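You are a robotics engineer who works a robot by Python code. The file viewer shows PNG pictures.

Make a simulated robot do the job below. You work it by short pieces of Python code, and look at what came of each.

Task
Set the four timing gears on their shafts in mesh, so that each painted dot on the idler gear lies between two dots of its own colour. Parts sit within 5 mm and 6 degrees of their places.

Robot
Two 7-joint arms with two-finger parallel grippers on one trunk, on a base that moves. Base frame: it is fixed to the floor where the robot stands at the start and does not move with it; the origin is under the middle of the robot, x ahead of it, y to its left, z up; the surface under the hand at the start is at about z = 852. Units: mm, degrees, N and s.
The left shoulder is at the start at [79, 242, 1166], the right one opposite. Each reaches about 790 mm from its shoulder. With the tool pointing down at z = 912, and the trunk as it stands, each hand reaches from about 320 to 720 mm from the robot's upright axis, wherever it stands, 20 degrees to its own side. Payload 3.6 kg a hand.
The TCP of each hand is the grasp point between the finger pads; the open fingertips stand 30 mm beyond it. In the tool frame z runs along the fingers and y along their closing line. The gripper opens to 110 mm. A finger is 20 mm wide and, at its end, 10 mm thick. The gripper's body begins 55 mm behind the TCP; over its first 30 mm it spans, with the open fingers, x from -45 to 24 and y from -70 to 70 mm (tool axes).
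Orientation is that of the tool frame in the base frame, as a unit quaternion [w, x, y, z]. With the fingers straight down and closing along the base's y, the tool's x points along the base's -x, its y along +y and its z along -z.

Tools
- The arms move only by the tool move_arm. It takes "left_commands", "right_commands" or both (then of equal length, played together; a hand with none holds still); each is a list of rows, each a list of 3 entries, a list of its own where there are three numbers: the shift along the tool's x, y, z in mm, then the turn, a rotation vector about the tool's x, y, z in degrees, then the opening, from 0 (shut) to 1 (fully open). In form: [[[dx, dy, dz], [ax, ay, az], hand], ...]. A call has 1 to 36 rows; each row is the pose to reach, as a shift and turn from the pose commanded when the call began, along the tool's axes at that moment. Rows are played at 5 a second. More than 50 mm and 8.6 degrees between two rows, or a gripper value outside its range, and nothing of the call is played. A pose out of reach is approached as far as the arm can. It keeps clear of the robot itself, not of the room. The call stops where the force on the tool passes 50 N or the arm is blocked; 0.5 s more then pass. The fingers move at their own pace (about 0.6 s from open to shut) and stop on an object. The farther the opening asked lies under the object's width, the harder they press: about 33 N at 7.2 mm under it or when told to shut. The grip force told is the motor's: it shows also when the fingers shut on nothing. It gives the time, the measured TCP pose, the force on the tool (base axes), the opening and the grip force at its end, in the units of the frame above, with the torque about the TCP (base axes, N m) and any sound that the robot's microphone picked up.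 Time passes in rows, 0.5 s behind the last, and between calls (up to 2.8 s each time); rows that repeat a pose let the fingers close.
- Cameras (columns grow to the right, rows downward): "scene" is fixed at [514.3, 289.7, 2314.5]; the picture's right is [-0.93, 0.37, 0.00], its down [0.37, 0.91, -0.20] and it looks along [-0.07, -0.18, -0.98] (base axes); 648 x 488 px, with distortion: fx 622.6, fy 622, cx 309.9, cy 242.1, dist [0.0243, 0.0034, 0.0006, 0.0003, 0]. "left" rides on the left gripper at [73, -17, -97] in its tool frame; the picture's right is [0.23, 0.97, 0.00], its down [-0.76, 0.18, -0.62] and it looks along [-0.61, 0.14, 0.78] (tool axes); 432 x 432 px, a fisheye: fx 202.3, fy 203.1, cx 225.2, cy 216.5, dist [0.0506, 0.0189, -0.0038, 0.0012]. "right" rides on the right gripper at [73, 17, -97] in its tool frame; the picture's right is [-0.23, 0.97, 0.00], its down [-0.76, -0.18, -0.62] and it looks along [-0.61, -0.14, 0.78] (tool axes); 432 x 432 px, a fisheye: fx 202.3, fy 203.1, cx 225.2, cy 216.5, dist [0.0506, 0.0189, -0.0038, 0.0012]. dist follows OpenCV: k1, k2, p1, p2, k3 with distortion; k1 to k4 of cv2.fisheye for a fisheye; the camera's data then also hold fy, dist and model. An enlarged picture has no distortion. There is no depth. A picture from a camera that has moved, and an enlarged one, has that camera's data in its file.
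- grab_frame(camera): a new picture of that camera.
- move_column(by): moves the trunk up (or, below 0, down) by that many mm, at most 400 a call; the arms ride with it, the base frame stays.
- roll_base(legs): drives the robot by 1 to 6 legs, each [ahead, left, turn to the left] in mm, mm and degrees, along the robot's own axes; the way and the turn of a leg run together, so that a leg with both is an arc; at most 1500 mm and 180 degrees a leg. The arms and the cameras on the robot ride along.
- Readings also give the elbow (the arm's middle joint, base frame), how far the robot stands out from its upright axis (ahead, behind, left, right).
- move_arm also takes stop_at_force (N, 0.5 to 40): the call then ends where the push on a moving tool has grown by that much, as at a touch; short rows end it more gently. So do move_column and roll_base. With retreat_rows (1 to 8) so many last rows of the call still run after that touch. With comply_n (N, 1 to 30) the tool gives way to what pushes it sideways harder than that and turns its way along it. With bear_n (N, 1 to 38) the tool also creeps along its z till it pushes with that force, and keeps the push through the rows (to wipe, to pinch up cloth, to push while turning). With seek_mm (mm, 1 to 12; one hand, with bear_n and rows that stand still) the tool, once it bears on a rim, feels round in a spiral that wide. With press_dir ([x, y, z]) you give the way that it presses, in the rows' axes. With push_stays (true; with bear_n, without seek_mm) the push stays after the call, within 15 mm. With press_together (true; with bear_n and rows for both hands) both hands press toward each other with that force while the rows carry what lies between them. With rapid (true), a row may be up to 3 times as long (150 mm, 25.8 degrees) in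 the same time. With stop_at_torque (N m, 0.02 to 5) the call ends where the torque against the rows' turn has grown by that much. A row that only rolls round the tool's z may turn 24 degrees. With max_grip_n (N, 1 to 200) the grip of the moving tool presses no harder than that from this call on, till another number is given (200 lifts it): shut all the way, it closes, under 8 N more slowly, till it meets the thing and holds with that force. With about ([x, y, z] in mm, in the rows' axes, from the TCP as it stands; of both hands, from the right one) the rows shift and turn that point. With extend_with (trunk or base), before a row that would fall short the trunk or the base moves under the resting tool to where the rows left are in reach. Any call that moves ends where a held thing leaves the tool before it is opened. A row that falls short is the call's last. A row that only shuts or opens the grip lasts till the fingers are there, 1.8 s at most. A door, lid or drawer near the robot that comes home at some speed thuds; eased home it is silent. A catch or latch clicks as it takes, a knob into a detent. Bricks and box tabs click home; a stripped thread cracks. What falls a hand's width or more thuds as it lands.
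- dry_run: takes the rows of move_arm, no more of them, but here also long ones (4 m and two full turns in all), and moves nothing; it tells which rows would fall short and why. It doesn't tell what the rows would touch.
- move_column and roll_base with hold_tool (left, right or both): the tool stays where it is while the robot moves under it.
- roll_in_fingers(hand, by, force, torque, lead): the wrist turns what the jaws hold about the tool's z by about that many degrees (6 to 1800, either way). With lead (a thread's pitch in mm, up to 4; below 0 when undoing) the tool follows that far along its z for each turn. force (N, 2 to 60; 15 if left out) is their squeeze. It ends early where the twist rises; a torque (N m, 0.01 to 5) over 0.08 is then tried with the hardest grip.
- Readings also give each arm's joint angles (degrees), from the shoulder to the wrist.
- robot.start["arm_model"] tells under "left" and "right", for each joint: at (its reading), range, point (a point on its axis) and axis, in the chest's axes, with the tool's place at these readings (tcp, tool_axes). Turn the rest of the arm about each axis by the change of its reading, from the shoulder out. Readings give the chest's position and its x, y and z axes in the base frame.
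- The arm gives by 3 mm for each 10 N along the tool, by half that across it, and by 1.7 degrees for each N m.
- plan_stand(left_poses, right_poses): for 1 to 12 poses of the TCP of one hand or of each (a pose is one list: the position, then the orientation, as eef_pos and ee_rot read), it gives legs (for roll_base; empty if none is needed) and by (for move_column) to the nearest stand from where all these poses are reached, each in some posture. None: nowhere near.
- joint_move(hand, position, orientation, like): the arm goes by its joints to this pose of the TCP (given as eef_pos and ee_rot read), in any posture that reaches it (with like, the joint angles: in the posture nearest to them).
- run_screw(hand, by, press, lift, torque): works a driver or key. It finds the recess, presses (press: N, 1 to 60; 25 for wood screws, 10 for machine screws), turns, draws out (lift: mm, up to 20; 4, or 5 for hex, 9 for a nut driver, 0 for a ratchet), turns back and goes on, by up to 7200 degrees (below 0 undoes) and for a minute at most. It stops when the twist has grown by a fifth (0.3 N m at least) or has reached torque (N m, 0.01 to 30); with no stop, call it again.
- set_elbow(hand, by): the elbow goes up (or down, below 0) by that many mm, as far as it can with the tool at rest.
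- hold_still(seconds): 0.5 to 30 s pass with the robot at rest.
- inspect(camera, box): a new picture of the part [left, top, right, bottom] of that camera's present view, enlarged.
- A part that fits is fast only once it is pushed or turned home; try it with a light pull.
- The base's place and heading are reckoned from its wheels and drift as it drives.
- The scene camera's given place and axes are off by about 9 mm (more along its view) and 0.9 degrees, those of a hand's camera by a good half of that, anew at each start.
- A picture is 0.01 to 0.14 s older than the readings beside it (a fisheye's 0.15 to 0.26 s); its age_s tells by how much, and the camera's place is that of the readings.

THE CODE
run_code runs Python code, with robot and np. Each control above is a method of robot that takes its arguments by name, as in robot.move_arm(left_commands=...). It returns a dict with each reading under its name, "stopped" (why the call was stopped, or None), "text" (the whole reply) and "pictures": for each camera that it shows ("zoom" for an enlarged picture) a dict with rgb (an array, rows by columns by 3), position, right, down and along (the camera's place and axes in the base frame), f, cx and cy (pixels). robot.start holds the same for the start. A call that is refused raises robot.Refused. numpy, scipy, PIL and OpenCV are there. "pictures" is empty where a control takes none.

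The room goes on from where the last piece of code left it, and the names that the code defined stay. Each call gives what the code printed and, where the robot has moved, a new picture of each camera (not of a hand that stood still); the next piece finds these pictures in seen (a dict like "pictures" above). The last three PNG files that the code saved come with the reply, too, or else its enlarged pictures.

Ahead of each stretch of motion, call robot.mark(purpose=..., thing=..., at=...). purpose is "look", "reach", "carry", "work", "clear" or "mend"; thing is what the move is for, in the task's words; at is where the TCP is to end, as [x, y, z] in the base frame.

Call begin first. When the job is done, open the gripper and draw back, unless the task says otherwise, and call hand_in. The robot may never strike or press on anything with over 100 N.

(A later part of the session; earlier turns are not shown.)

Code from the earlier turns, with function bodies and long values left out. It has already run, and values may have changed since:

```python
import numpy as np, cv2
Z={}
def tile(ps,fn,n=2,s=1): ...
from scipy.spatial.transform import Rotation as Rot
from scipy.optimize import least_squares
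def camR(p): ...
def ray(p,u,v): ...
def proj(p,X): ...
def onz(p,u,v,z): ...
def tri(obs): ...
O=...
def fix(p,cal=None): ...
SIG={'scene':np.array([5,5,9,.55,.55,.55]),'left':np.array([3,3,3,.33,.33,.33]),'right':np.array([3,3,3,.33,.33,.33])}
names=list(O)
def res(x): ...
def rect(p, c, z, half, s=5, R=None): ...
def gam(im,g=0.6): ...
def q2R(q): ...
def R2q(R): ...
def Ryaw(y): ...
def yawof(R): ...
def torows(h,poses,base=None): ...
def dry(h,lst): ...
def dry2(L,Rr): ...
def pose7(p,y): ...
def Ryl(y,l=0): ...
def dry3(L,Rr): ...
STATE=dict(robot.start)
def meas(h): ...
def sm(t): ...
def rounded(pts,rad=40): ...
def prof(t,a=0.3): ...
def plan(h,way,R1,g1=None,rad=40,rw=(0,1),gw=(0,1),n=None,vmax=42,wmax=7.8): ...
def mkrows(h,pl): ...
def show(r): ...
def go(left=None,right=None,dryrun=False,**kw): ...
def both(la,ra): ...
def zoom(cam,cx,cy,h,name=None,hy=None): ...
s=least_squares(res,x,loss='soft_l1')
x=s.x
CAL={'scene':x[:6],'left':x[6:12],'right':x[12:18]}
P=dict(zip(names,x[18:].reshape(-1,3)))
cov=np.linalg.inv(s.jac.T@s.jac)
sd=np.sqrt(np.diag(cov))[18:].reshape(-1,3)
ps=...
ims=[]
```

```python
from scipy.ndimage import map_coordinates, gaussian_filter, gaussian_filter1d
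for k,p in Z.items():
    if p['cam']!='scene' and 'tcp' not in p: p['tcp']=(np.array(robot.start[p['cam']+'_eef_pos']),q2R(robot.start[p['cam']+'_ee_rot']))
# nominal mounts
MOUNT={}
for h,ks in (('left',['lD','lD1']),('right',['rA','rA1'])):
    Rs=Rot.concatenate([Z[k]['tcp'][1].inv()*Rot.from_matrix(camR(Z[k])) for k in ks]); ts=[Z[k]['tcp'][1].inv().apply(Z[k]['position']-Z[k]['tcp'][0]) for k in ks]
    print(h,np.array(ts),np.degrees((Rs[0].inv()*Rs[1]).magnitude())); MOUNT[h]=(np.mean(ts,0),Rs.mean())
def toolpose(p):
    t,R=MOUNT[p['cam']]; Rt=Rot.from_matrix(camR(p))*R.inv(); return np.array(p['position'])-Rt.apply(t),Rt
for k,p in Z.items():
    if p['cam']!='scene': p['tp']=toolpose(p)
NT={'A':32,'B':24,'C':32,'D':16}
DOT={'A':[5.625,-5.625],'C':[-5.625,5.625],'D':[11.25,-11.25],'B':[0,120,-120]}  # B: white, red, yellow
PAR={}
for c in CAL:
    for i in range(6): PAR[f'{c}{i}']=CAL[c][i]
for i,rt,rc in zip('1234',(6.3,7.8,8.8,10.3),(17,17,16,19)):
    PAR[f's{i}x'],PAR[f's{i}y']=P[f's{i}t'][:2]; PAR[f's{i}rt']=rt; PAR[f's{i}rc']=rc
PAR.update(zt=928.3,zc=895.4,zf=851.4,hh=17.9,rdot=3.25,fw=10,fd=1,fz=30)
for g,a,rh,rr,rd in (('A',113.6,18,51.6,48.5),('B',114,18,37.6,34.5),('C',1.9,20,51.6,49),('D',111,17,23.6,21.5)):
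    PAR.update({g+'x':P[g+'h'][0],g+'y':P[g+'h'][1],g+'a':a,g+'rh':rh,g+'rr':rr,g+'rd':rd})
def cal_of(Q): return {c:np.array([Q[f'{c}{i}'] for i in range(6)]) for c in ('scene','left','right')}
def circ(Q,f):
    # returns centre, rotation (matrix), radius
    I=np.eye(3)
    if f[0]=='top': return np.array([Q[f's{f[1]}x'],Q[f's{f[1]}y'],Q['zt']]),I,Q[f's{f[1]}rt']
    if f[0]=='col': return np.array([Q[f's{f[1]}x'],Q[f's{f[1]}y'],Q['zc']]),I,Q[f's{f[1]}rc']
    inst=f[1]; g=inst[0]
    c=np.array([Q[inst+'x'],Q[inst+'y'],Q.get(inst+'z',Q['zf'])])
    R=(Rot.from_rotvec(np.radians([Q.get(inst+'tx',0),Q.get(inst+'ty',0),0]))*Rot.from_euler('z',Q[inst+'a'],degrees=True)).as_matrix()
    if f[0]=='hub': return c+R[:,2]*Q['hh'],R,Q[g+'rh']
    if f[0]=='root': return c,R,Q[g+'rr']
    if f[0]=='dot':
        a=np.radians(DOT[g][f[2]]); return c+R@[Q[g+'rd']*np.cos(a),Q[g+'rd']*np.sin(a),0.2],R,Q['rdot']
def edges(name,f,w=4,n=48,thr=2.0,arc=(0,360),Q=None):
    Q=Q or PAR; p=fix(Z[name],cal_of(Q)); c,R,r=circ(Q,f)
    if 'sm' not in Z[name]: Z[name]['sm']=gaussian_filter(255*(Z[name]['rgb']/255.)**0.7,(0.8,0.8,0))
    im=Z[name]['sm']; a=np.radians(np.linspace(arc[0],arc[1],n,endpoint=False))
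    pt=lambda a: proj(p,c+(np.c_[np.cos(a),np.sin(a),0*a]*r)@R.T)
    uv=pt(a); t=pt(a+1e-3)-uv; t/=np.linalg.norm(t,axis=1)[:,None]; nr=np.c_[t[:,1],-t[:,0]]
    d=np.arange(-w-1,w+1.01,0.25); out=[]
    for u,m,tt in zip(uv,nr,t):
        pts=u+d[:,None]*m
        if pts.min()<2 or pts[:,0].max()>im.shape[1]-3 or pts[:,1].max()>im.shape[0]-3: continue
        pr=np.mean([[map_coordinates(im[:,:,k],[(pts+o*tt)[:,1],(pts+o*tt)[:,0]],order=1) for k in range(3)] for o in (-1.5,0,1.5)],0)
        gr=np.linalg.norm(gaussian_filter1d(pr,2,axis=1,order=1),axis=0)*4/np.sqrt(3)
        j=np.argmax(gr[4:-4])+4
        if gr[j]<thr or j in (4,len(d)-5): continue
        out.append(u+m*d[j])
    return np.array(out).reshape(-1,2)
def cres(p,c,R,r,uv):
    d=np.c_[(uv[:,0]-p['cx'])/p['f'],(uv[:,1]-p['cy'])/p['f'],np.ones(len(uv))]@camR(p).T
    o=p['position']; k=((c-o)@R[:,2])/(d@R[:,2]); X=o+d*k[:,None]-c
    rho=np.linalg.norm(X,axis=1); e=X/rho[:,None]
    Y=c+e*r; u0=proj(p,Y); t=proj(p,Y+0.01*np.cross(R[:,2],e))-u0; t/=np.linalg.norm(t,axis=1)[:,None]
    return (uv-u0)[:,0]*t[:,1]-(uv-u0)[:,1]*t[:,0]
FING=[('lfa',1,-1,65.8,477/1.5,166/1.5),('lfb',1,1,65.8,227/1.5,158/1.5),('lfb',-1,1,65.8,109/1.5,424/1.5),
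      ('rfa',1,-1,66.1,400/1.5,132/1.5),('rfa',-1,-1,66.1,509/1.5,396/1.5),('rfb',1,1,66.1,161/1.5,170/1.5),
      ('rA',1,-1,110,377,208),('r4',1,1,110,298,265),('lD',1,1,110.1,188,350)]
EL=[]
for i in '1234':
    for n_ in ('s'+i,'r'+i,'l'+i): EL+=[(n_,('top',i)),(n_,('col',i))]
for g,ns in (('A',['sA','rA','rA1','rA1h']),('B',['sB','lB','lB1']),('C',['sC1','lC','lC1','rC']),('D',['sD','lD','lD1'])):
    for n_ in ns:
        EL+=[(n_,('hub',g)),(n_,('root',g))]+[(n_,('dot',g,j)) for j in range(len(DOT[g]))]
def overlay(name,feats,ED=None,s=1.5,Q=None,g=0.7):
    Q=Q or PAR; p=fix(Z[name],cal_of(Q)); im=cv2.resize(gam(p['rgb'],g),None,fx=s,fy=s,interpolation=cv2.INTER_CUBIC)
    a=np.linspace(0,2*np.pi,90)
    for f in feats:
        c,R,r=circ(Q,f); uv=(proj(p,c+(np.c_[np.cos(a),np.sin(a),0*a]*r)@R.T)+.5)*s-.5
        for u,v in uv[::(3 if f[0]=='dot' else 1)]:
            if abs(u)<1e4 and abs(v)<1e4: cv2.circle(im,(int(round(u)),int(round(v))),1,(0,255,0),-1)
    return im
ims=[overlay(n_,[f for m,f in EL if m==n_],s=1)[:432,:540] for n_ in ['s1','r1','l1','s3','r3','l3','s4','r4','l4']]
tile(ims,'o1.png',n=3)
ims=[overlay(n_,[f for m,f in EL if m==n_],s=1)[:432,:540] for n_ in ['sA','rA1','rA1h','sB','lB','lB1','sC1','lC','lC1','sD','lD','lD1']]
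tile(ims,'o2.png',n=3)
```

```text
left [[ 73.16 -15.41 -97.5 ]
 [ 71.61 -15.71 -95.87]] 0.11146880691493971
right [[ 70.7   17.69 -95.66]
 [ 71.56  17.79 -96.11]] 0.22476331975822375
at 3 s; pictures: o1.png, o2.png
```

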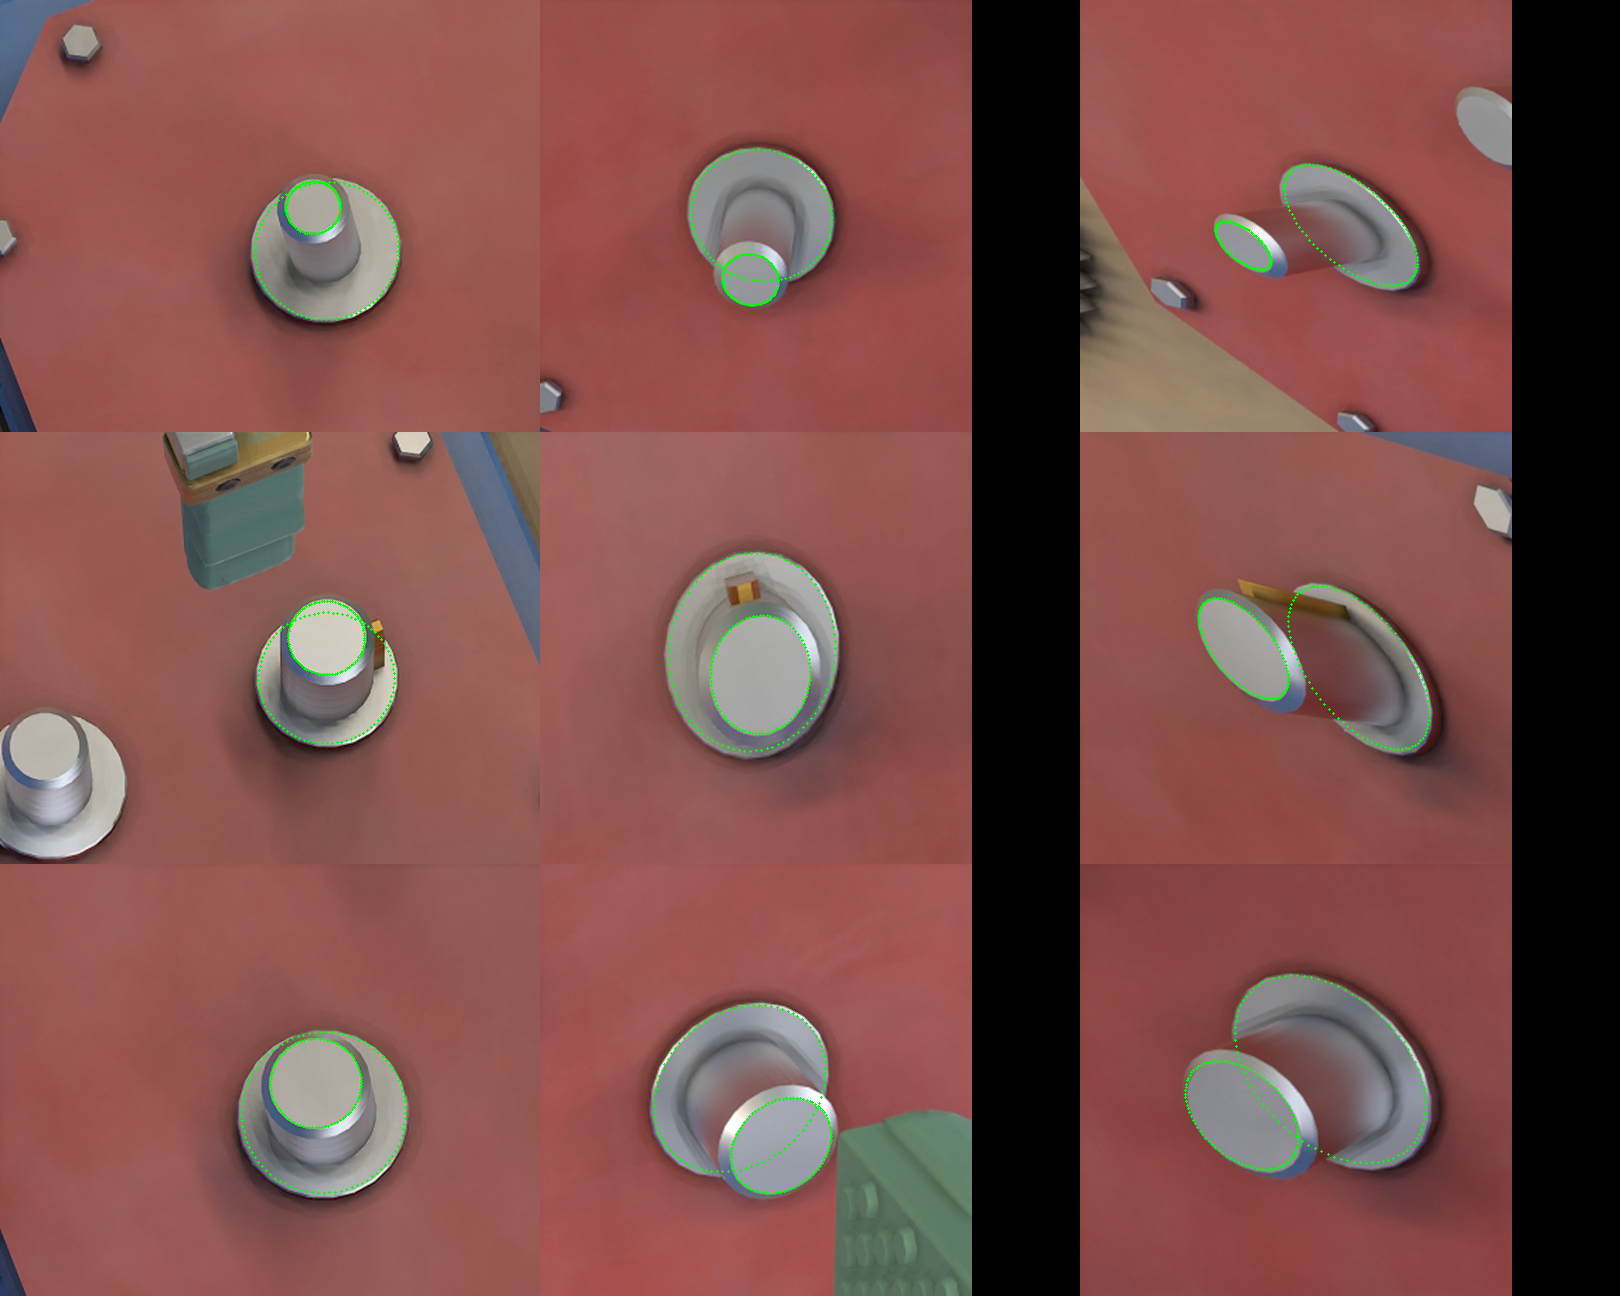

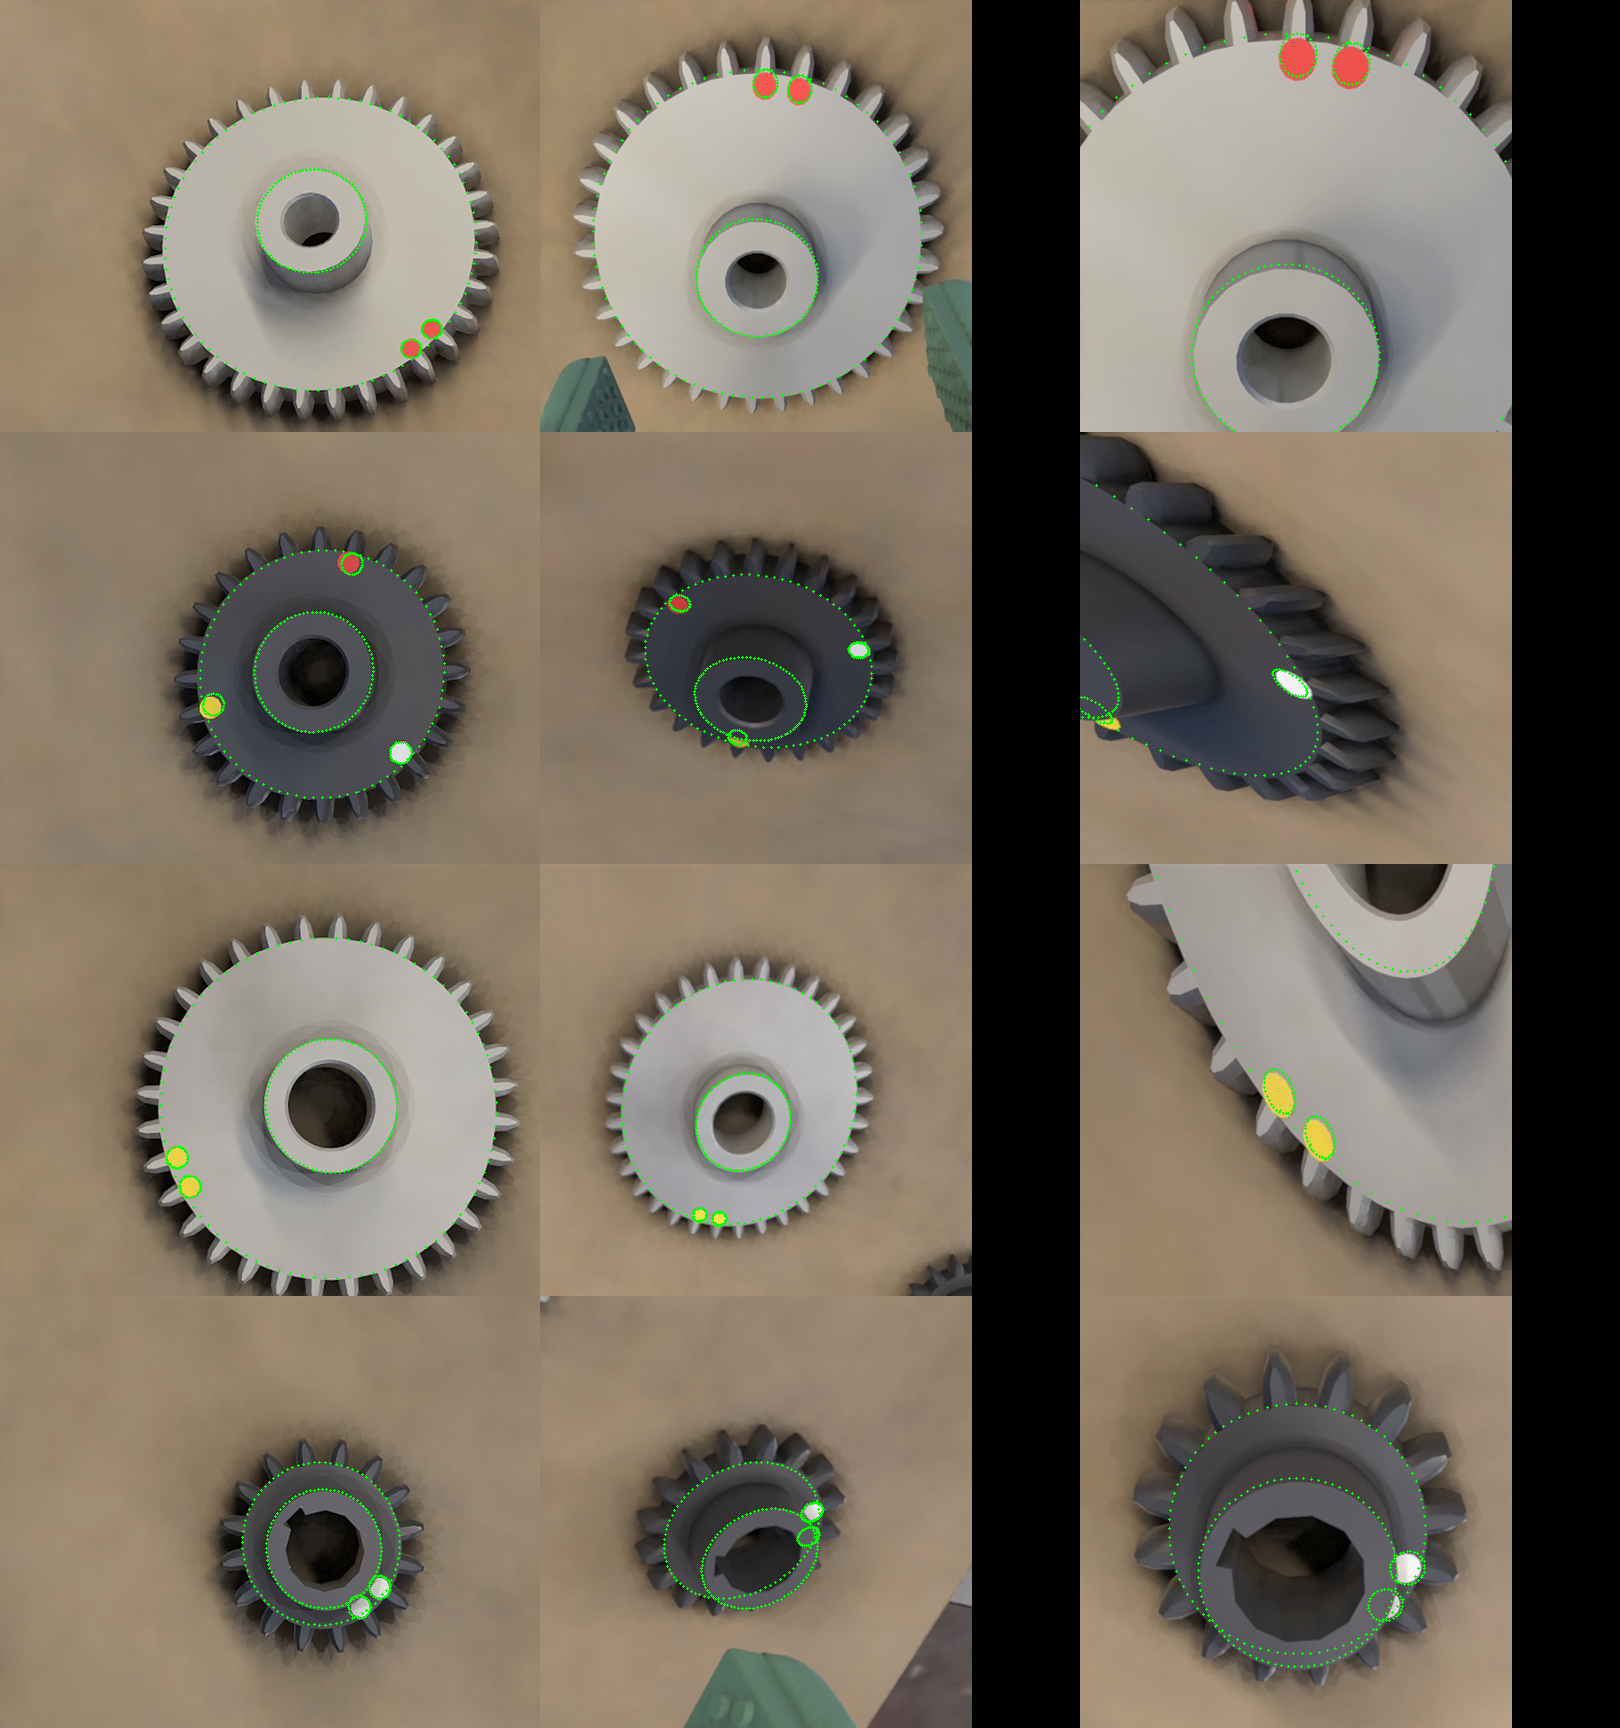

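```python
MOUNT={h:(np.array([73,y,-97.]),MOUNT[h][1]) for h,y in (('left',-17),('right',17))}
VIEW={}
def viewid(p):
    if p['cam']=='scene': return None
    k=(p['cam'],)+tuple(np.round(p['position'],1))
    if k not in VIEW: VIEW[k]='v%d'%len(VIEW)
    for i in range(6): PAR.setdefault(VIEW[k]+'_%d'%i,0.)
    return VIEW[k]
def tpose(p,Q=None):
    # fitted tool pose of the view
    Q=Q or PAR
    if 'tp2' not in p: p['tp2']=toolpose(p); p['vid']=viewid(p)
    t,R=p['tp2']; e=np.array([Q.get(p['vid']+'_%d'%i,0) for i in range(6)])
    return t+e[:3],Rot.from_rotvec(np.radians(e[3:]))*R
def camq(p,Q=None):
    Q=Q or PAR; c=np.array([Q[f"{p['cam']}{i}"] for i in range(6)])
    if p['cam']=='scene': return fix(p,{'scene':c})
    t,R=tpose(p,Q); mt,mR=MOUNT[p['cam']]; Rc=R*mR
    q=dict(p); q['position']=t+R.apply(mt)+Rc.apply(c[:3]); q['right'],q['down'],q['along']=(Rc*Rot.from_rotvec(np.radians(c[3:]))).as_matrix().T
    return q
def camR(p):
    R=np.array([p['right'],p['down'],p['along']],float).T
    return R@(1.5*np.eye(3)-0.5*R.T@R)
for p in Z.values():
    if p['cam']!='scene': tpose(p)
def edges(name,f,w=4,n=48,thr=2.0,arc=(0,360),Q=None):
    Q=Q or PAR; p=camq(Z[name],Q); c,R,r=circ(Q,f)
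    if 'sm' not in Z[name]: Z[name]['sm']=gaussian_filter(255*(Z[name]['rgb']/255.)**0.7,(0.8,0.8,0))
    im=Z[name]['sm']; a=np.radians(np.linspace(arc[0],arc[1],n,endpoint=False))
    pt=lambda a: proj(p,c+(np.c_[np.cos(a),np.sin(a),0*a]*r)@R.T)
    uv=pt(a); t=pt(a+1e-3)-uv; t/=np.linalg.norm(t,axis=1)[:,None]; nr=np.c_[t[:,1],-t[:,0]]
    d=np.arange(-w-1,w+1.01,0.25); out=[]
    for u,m,tt in zip(uv,nr,t):
        pts=u+d[:,None]*m
        if pts.min()<2 or pts[:,0].max()>im.shape[1]-3 or pts[:,1].max()>im.shape[0]-3: continue
        pr=np.mean([[map_coordinates(im[:,:,k],[(pts+o*tt)[:,1],(pts+o*tt)[:,0]],order=1) for k in range(3)] for o in (-1.5,0,1.5)],0)
        gr=np.linalg.norm(gaussian_filter1d(pr,2,axis=1,order=1),axis=0)*4/np.sqrt(3)
        j=np.argmax(gr[4:-4])+4
        if gr[j]<thr or j in (4,len(d)-5): continue
        out.append(u+m*d[j])
    return np.array(out).reshape(-1,2)
def overlay(name,feats,s=1.5,Q=None,g=0.7):
    Q=Q or PAR; p=camq(Z[name],Q); im=cv2.resize(gam(p['rgb'],g),None,fx=s,fy=s,interpolation=cv2.INTER_CUBIC)
    a=np.linspace(0,2*np.pi,90)
    for f in feats:
        c,R,r=circ(Q,f); uv=(proj(p,c+(np.c_[np.cos(a),np.sin(a),0*a]*r)@R.T)+.5)*s-.5
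        for u,v in uv[::(3 if f[0]=='dot' else 1)]:
            if abs(u)<1e4 and abs(v)<1e4: cv2.circle(im,(int(round(u)),int(round(v))),1,(0,255,0),-1)
    return im
ED={}
def getedges(lst,w=4):
    for n_,f in lst:
        e=edges(n_,f,w=w,n={'dot':14,'root':90}.get(f[0],40),thr=1.2)
        if len(e)>=6: ED[(n_,f)]=e
        else: ED.pop((n_,f),None)
from scipy.sparse import lil_matrix
def prior(k):
    for c in SIG:
        if k[:-1]==c: return 0,SIG[c][int(k[-1])]
    if k[0]=='v': return 0,(0.6 if int(k[-1])<3 else 0.08)
    return {'fw':(10,0.5),'fd':(0.8,0.7),'fz':(30,0.3)}.get(k)
class Track(dict):
    def __init__(s,*a): super().__init__(*a); s.used=set()
    def __getitem__(s,k): s.used.add(k); return dict.__getitem__(s,k)
    def get(s,k,d=None): s.used.add(k); return dict.get(s,k,d)
EXTRA=[]
def blocks(keys=None,fing=True):
    B=[]
    for (n_,f),e in ED.items():
        if keys is None or (n_,f) in keys: B.append(lambda Q,n_=n_,f=f,e=e: cres(camq(Z[n_],Q),*circ(Q,f),e)/1.0)
    if fing:
        for n_,sx,sy,gap,u,v in FING:
            def fb(Q,n_=n_,sx=sx,sy=sy,gap=gap,u=u,v=v):
                t,R=tpose(Z[n_],Q); return (proj(camq(Z[n_],Q),t+R.apply([sx*Q['fw'],sy*(gap/2+Q['fd']),Q['fz']]))[0]-[u,v])/1.0
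            B.append(fb)
    return B+EXTRA
def solve(free=None,keys=None,fing=True,iters=6,verbose=True):
    B=blocks(keys,fing); deps=[]
    for b in B: T=Track(PAR); b(T); deps.append(T.used)
    ks=[k for k in PAR if any(k in d for d in deps) and (free is None or free(k))]; ix={k:i for i,k in enumerate(ks)}
    for it in range(iters):
        H=np.eye(len(ks))*1e-6; g=np.zeros(len(ks)); allr=[]
        for b,d in zip(B,deps):
            dk=[k for k in d if k in ix]
            if not dk: continue
            r=np.atleast_1d(b(PAR)); allr.append(r); J=np.zeros((len(r),len(dk)))
            for j,k in enumerate(dk):
                o=PAR[k]; PAR[k]=o+1e-3; J[:,j]=(b(PAR)-r)/1e-3; PAR[k]=o
            w=1/(1+(r/1.0)**2) if len(r)>4 else 1/np.sqrt(1+(r/3)**2)
            if len(r)>4: w=w*0.3
            ii=[ix[k] for k in dk]; H[np.ix_(ii,ii)]+=J.T@(J*w[:,None]); g[ii]+=J.T@(w*r)
        for k in ks:
            pr=prior(k)
            if pr: H[ix[k],ix[k]]+=1/pr[1]**2; g[ix[k]]+=(PAR[k]-pr[0])/pr[1]**2
        dx=-np.linalg.solve(H,g)
        for k in ks: PAR[k]+=dx[ix[k]]
        if np.abs(dx).max()<0.01: break
    sd=np.sqrt(np.diag(np.linalg.inv(H))); r=np.concatenate(allr)
    if verbose: print('n',len(r),'median |r|',np.median(np.abs(r)).round(3),'step',np.abs(dx).max().round(3))
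    return dict(zip(ks,sd))
def rep(sd,sel=lambda k:True): print('  '.join(f'{k}={PAR[k]:.2f}({sd[k]:.2f})' for k in sd if sel(k)))
EL=[e for e in EL if e not in [('lD',('dot','D',1)),('lD1',('dot','D',1)),('lB1',('dot','B',2)),('lB',('dot','B',2)),('lB1',('hub','B'))]]
import time;t0=time.time()
getedges(EL,6); sd=solve(); getedges(EL,3); sd=solve(); rep(sd); print(time.time()-t0)
for b in blocks([])[:9]: print(b(PAR),end=' ')
```

```text
n 2690 median |r| 0.207 step 0.049
n 2667 median |r| 0.231 step 0.008
scene0=-2.37(2.07)  scene1=10.09(1.78)  scene2=-18.15(1.37)  scene3=-0.02(0.07)  scene4=-0.18(0.08)  scene5=-0.03(0.05)  left0=1.04(0.17)  left1=-1.02(0.28)  left2=4.11(0.55)  left3=0.28(0.08)  left4=-0.38(0.06)  left5=0.04(0.05)  right0=-1.58(0.23)  right1=4.89(0.31)  right2=-0.17(0.51)  right3=-0.14(0.09)  right4=0.06(0.08)  right5=-0.15(0.05)  s1x=479.80(0.44)  s1y=-180.18(0.40)  s1rt=6.48(0.04)  s1rc=17.82(0.05)  s2x=430.72(0.40)  s2y=-95.25(0.35)  s2rt=7.97(0.04)  s2rc=17.81(0.05)  s3x=360.65(0.38)  s3y=-95.27(0.36)  s3rt=8.97(0.04)  s3rc=16.78(0.05)  s4x=479.71(0.41)  s4y=-10.23(0.32)  s4rt=10.46(0.04)  s4rc=19.82(0.05)  zt=927.62(0.74)  zc=894.80(0.77)  zf=851.09(0.77)  hh=17.99(0.11)  rdot=3.29(0.03)  fw=9.85(0.06)  fd=1.08(0.13)  fz=30.01(0.30)  Ax=518.03(0.54)  Ay=-394.94(0.60)  Aa=113.97(0.11)  Arh=17.92(0.05)  Arr=51.84(0.09)  Ard=48.89(0.11)  Bx=695.88(0.58)  By=180.03(0.41)  Ba=115.05(0.17)  Brh=18.05(0.08)  Brr=37.88(0.07)  Brd=34.90(0.10)  Cx=432.35(0.43)  Cy=284.07(0.43)  Ca=1.77(0.12)  Crh=20.05(0.06)  Crr=51.93(0.08)  Crd=48.96(0.11)  Dx=501.51(0.51)  Dy=428.60(0.57)  Da=111.51(0.45)  Drh=17.04(0.05)  Drr=23.86(0.05)  Drd=20.41(0.14)  v0_0=-0.83(0.39)  v0_1=0.24(0.39)  v0_2=-0.28(0.37)  v0_3=-0.03(0.07)  v0_4=0.02(0.07)  v0_5=0.08(0.06)  v1_0=0.73(0.37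)  v1_1=-0.26(0.38)  v1_2=-0.21(0.37)  v1_3=-0.03(0.06)  v1_4=0.01(0.07)  v1_5=-0.01(0.05)  v2_0=-0.05(0.44)  v2_1=0.02(0.48)  v2_2=0.30(0.38)  v2_3=-0.01(0.07)  v2_4=-0.02(0.06)  v2_5=0.01(0.05)  v3_0=0.05(0.47)  v3_1=-0.13(0.50)  v3_2=0.13(0.40)  v3_3=-0.01(0.08)  v3_4=-0.01(0.07)  v3_5=0.01(0.07)
16.428816318511963
[ 0.45 -0.  ] [-1.49 -0.58] [-0.54 -0.37] [-1.74 -0.66] [-0.21  0.29] [ 0.74 -1.07] [2.   0.11] [-0.23  1.67] [1.97 0.91]
at 3 s; pictures: none, as the robot has not moved
```

```python
EST={'left':tpose(Z['lD1']),'right':tpose(Z['rA1'])}
for h in EST: print(h,EST[h][0],yawof(EST[h][1]),EST[h][1].apply([0,0,1]).round(4).tolist())
def meas(h): return EST[h]
def readp(h): return np.array(STATE[h+'_eef_pos'],float),q2R(STATE[h+'_ee_rot'])
_go=go
def go(left=None,right=None,dryrun=False,**kw):
    r=_go(left,right,dryrun,**kw)
    if not dryrun:
        for h,pl in (('left',left),('right',right)):
            if pl: EST[h]=(pl[-1][0],pl[-1][1]) if (r['stopped'] is None and not kw) else readp(h)
    return r
tgt=np.array([PAR['Dx'],PAR['Dy'],PAR['zf']+32.5])
p0=EST['left'][0]
L=plan('left',[[tgt[0],tgt[1],p0[2]-30],tgt],Ryl(35),0.47,rad=25,n=6,rw=(0,0.6))
L+=[(tgt,Ryl(35),0.0)]
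robot.mark(purpose='reach',thing='crank gear with the white dots',at=tgt.tolist())
r=go(L)
ps=[zoom('left',226,190,48,'lD2')]
print(tpose(Z['lD2'])[0],yawof(tpose(Z['lD2'])[1]))
tile([overlay('lD2',[('hub','D'),('root','D'),('dot','D',0)],s=2)],'o.png',n=1)
```

```text
left [498.96 424.28 955.64] 34.847781172210176 [0.0004, 0.004, -1.0]
right [ 515.95 -386.41  963.14] -45.028964594261794 [0.0025, -0.0035, -1.0]
left [502.8, 426.6, 881.1] yaw 34.91 z [0.002, -0.006, -1.0] F [0.5, -0.4, -0.5] T [0.0, -0.01, -0.04] gap 0.0 23.3 [93.7, 65.2, -99.0, 88.4, 114.8, -89.9, 85.0]
right [514.3, -386.1, 964.0] yaw -45.03 z [0.002, -0.005, -1.0] F [-0.1, 0.5, -0.2] T [0.02, 0.03, 0.0] gap 66.1 0.0 [115.0, 60.5, -113.6, 92.2, -111.8, 95.6, -134.3]
{'stopped': None, 't': 5.2, "left joints allow a turn about the tool's z of": [260.0, -90.0], 'trunk travel left (down, up)': [-282.0, 481.0], 'robot x, y, heading': [-2.3, -1.6, -0.1], 'stands out': [571.0, 270.0, 577.0, 571.0], 'chest position': [60.1, 0.5, 1170.5], 'chest axes': [[0.9864, 0.0, -0.1644], [0.0, 1.0, 0.0], [0.1644, 0.0, 0.9864]]}
[501.91 427.15 882.08] 35.09728196265846
at 5 s; pictures: scene, left, o.png
```

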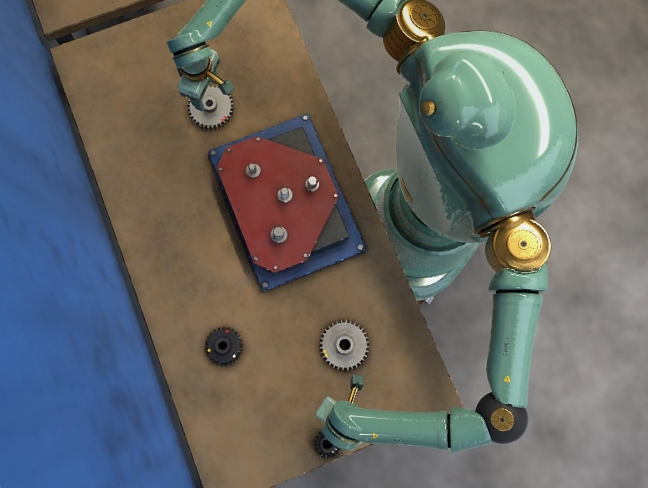

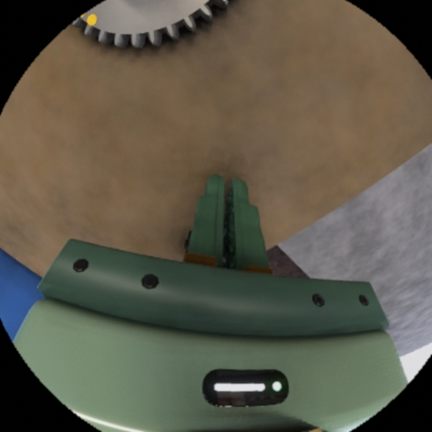

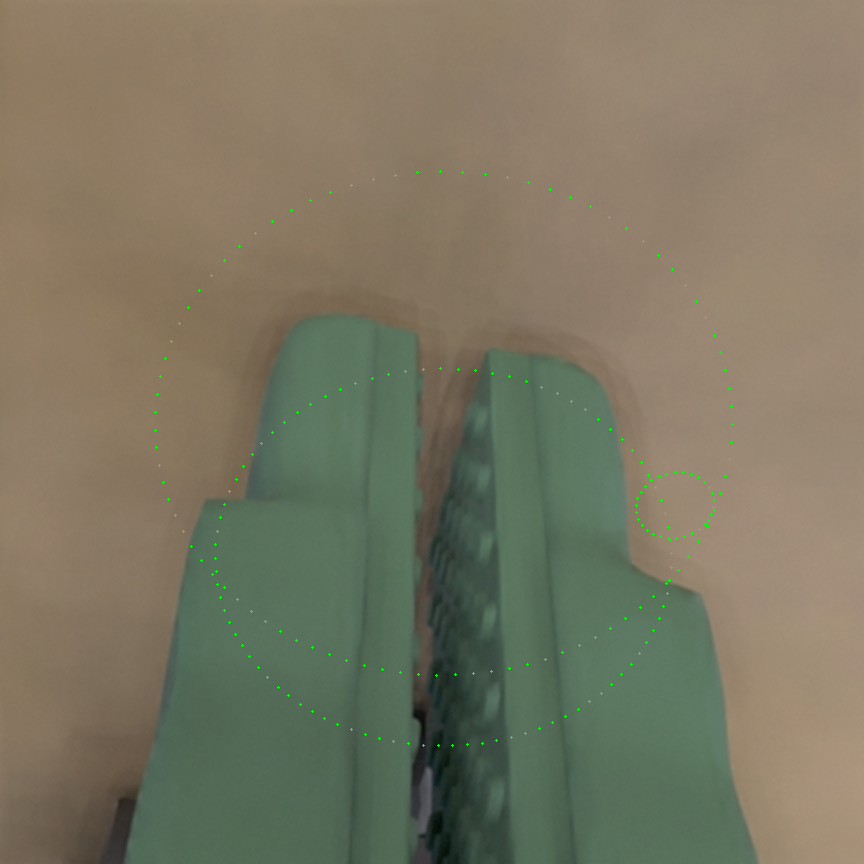

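```python
print(r['text'])
ps=[zoom('scene',332,430,40,'sD2'),zoom('left',200,240,36,'lD2b')]
tile([gam(p['rgb'],0.7) for p in ps],'o.png',n=2,s=1.4)
```

```text
t: 5.2
left_eef_pos: [502.8, 426.6, 881.1]
left_ee_rot: [0.0, -0.3, 0.954, -0.003]
left_wrist_force: [0.5, -0.4, -0.5]
left_torque: [0.0, -0.01, -0.04]
left_finger_gap: 0.0
left_grasp_force: 23.3
left_joint angles: [93.7, 65.2, -99.0, 88.4, 114.8, -89.9, 85.0]
left_elbow: [234.5, 513.7, 1143.4]
right_eef_pos: [514.3, -386.1, 964.0]
right_ee_rot: [0.002, 0.383, 0.924, -0.002]
right_wrist_force: [-0.1, 0.5, -0.2]
right_torque: [0.02, 0.03, 0.0]
right_finger_gap: 66.1
right_grasp_force: 0.0
right_joint angles: [115.0, 60.5, -113.6, 92.2, -111.8, 95.6, -134.3]
right_elbow: [251.8, -500.7, 1203.2]
left joints allow a turn about the tool's z of: [260.0, -90.0]
trunk travel left (down, up): [-282.0, 481.0]
robot x, y, heading: [-2.3, -1.6, -0.1]
stands out: [571.0, 270.0, 577.0, 571.0]
chest position: [60.1, 0.5, 1170.5]
chest axes: [[0.9864, 0.0, -0.1644], [0.0, 1.0, 0.0], [0.1644, 0.0, 0.9864]]
at 5 s; pictures: o.png
```

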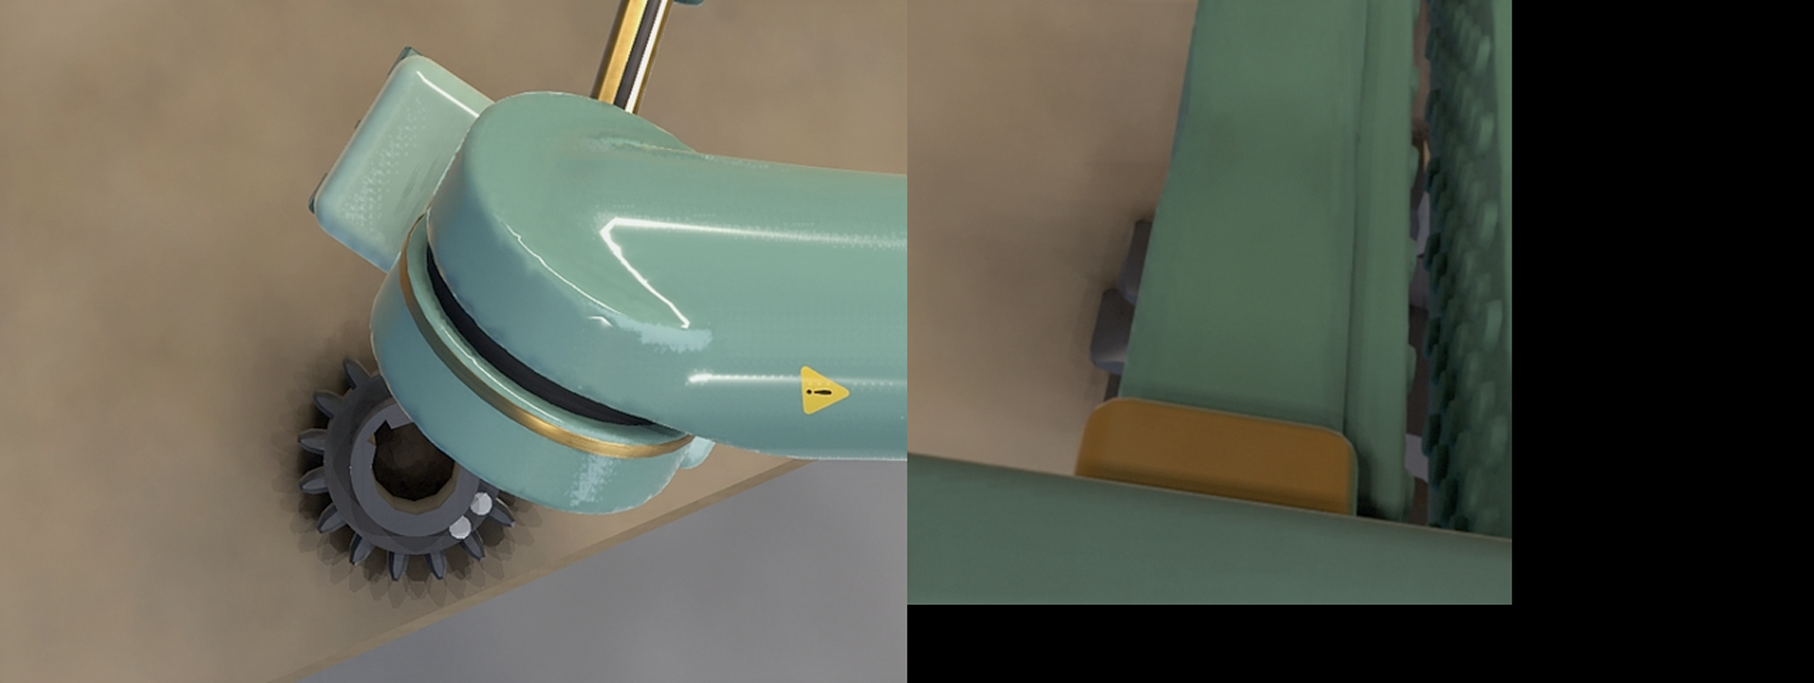

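```python
c=onz(camq(Z['sD2']),412/1.4,469/1.4,PAR['zf']+18); print(c)
d=onz(camq(Z['sD2']),471/1.4,515/1.4,PAR['zf']); print(np.degrees(np.arctan2(*(d-c)[1::-1])))
PAR.update(D2x=c[0],D2y=c[1],D2a=np.degrees(np.arctan2(*(d-c)[1::-1])))
E2=[('sD2',('hub','D2')),('sD2',('root','D2')),('sD2',('dot','D2',0)),('sD2',('dot','D2',1))]
getedges(E2,5); sd=solve(lambda k:k.startswith('D2'),E2,False); rep(sd)
print('shift',PAR['D2x']-PAR['Dx'],PAR['D2y']-PAR['Dy'])
for u,v in ((300,680),(810,462)): print('edge',onz(camq(Z['sD2']),u/1.4,(v-8)/1.4,839))
zoom('left',130,32,45,'lC2',hy=30); tpose(Z['lC2'])
im=overlay('lC2',[('root','C'),('dot','C',0),('dot','C',1)],s=2)
p=camq(Z['lC2'])
for k in range(32):
    a=np.radians(PAR['Ca']+5.625+11.25*k)
    for z in (0,-6,-12):
        u,v=proj(p,[PAR['Cx']+58.8*np.cos(a),PAR['Cy']+58.8*np.sin(a),PAR['zf']+z])[0]*2
        if 0<u<900 and 0<v<900: cv2.circle(im,(int(u),int(v)),2,(255,0,0),-1)
im2=overlay('lD2',[],s=2); t,R=tpose(Z['lD2'])
for u,v in proj(camq(Z['lD2']),[t+R.apply([a*PAR['fw'],b*PAR['fd'],z]) for a in (1,-1) for b in (1,-1) for z in (30,12,0)])*2: cv2.circle(im2,(int(u),int(v)),3,(255,0,0),-1)
tile([im,im2],'o.png')
tile([overlay('sD2',[f for _,f in E2],s=1.5)],'o2.png',n=1)
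```

```text
[554.01 473.89 869.09]
117.3124723794123
n 121 median |r| 0.312 step 0.03
D2x=553.30(0.11)  D2y=473.85(0.10)  D2a=115.06(0.84)
shift 51.78459828821951 45.248877534745986
edge [601.78 514.12 839.  ]
edge [454.47 513.57 839.  ]
at 5 s; pictures: o.png, o2.png
```

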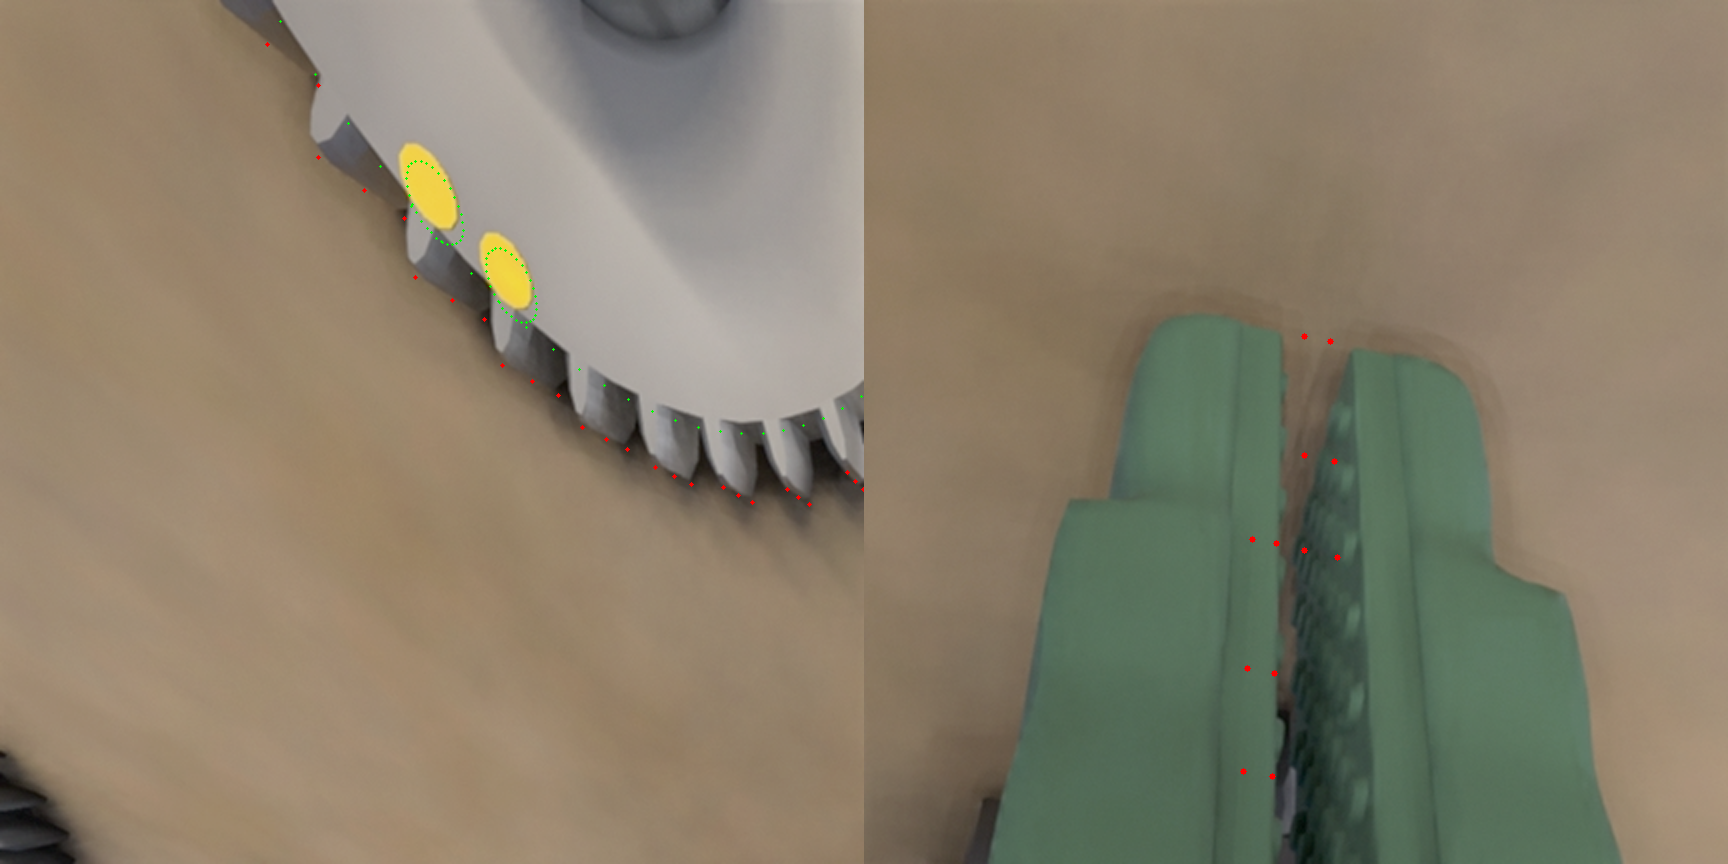

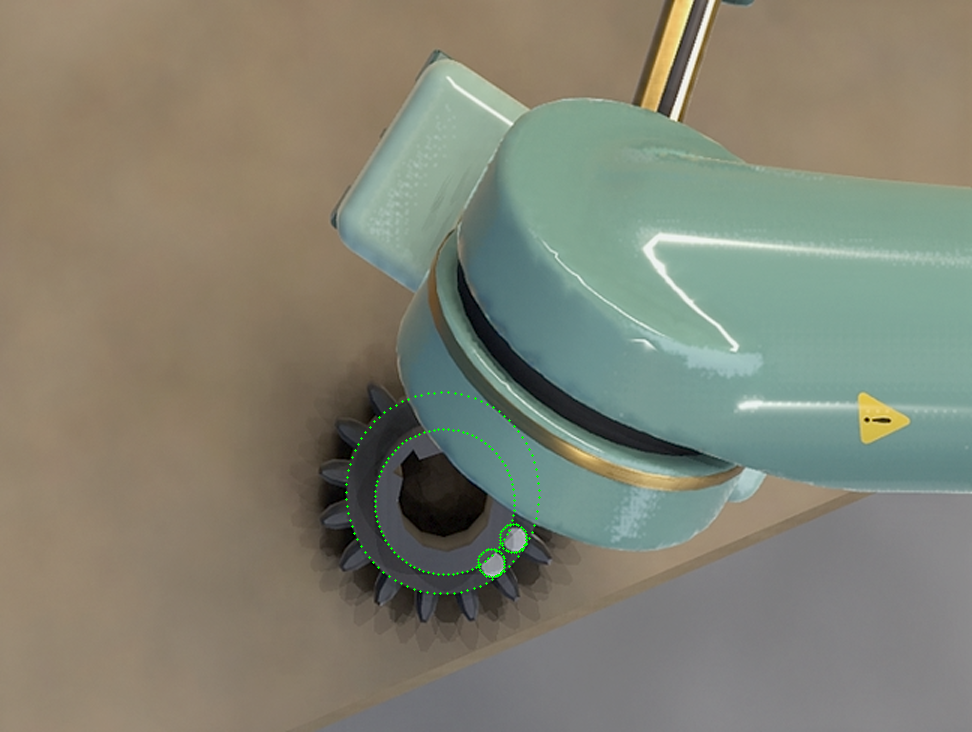

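```python
p=zoom('left',226,190,48,'lD2c'); print(p['age_s'],p['position'],Z['lD2']['position'],Z['lD2']['age_s'])
r2=robot.grab_frame(camera='left'); print(r2['text'])
tile([Z['lD2'],p],'o.png',s=1.6)
import os; print(sorted(os.listdir('.')))
```

```text
0.182 [452.  371.8 979.4] [452.  371.8 979.4] 0.182
taken
['.link', '.mark', '.new', '.shown', 'f.png', 'gears.png', 'h.png', 'hand.png', 'hand2.png', 'hand3.png', 'now.json', 'o.png', 'o1.png', 'o2.png', 'pics', 'printed.txt', 'rect.png', 'rectD.png', 's.png', 'shafts.png']
at 5 s; pictures: o.png
```

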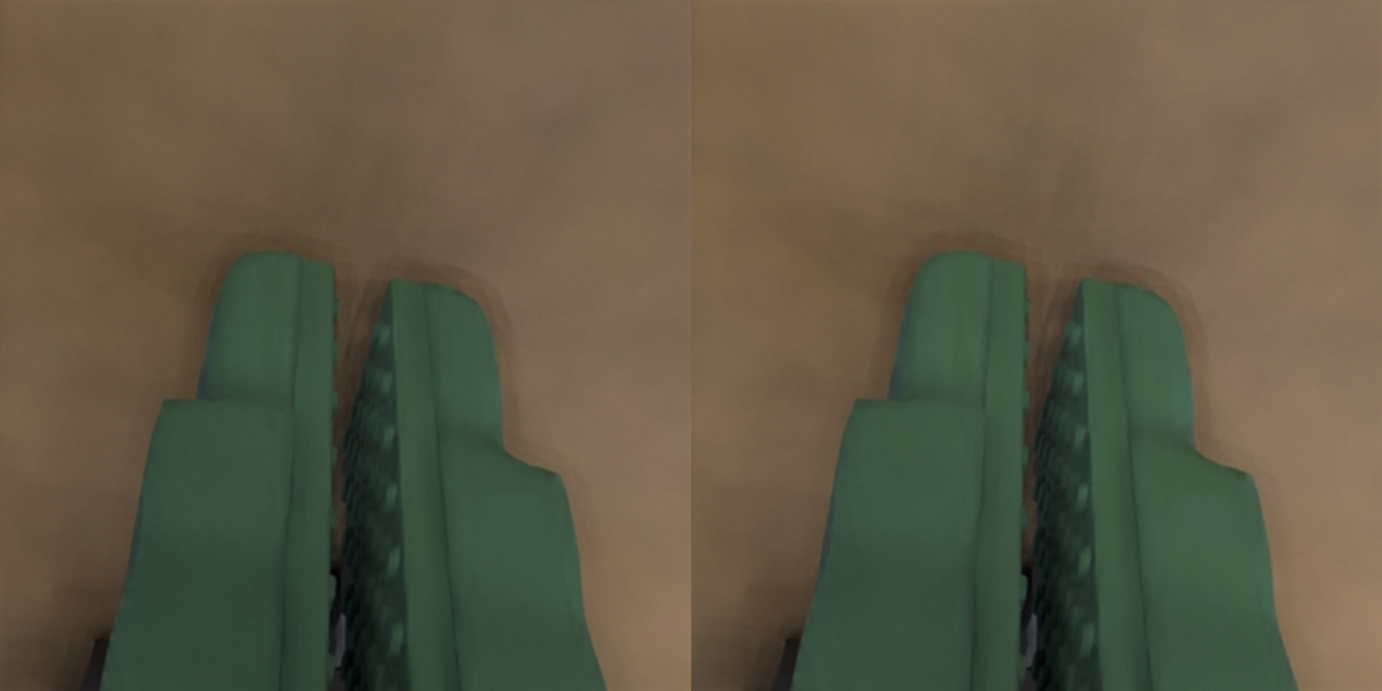

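```python
tpose(Z['lD2b']); im=overlay('lD2b',[('root','D2'),('hub','D2')],s=2); p=camq(Z['lD2b'])
for k in range(16):
    a=np.radians(PAR['D2a']+11.25+22.5*k)
    for z in (0,-6,-12):
        u,v=proj(p,[PAR['D2x']+31*np.cos(a),PAR['D2y']+31*np.sin(a),PAR['zf']+z])[0]*2
        if 0<u<900 and 0<v<900: cv2.circle(im,(int(u),int(v)),2,(255,0,0),-1)
tile([im],'o.png',n=1)
EST['left']=tpose(Z['lD2'])
def dryw(h,lst):
    r=robot.dry_run(**{h+'_commands':mkrows(h,[(np.array(a[0],float),Ryl(*a[1:]),0.6) for a in lst])}); print(r['text'])
for y in (0,10):
    dryw('left',[([553,474,940],y),([553,474,886],y),([553,474,990],y-10),([361,-95,1000],y-115),([361,-95,935],y-115)])
```

```text
every row is in reach
every row is in reach
at 5 s; pictures: scene, o.png
```

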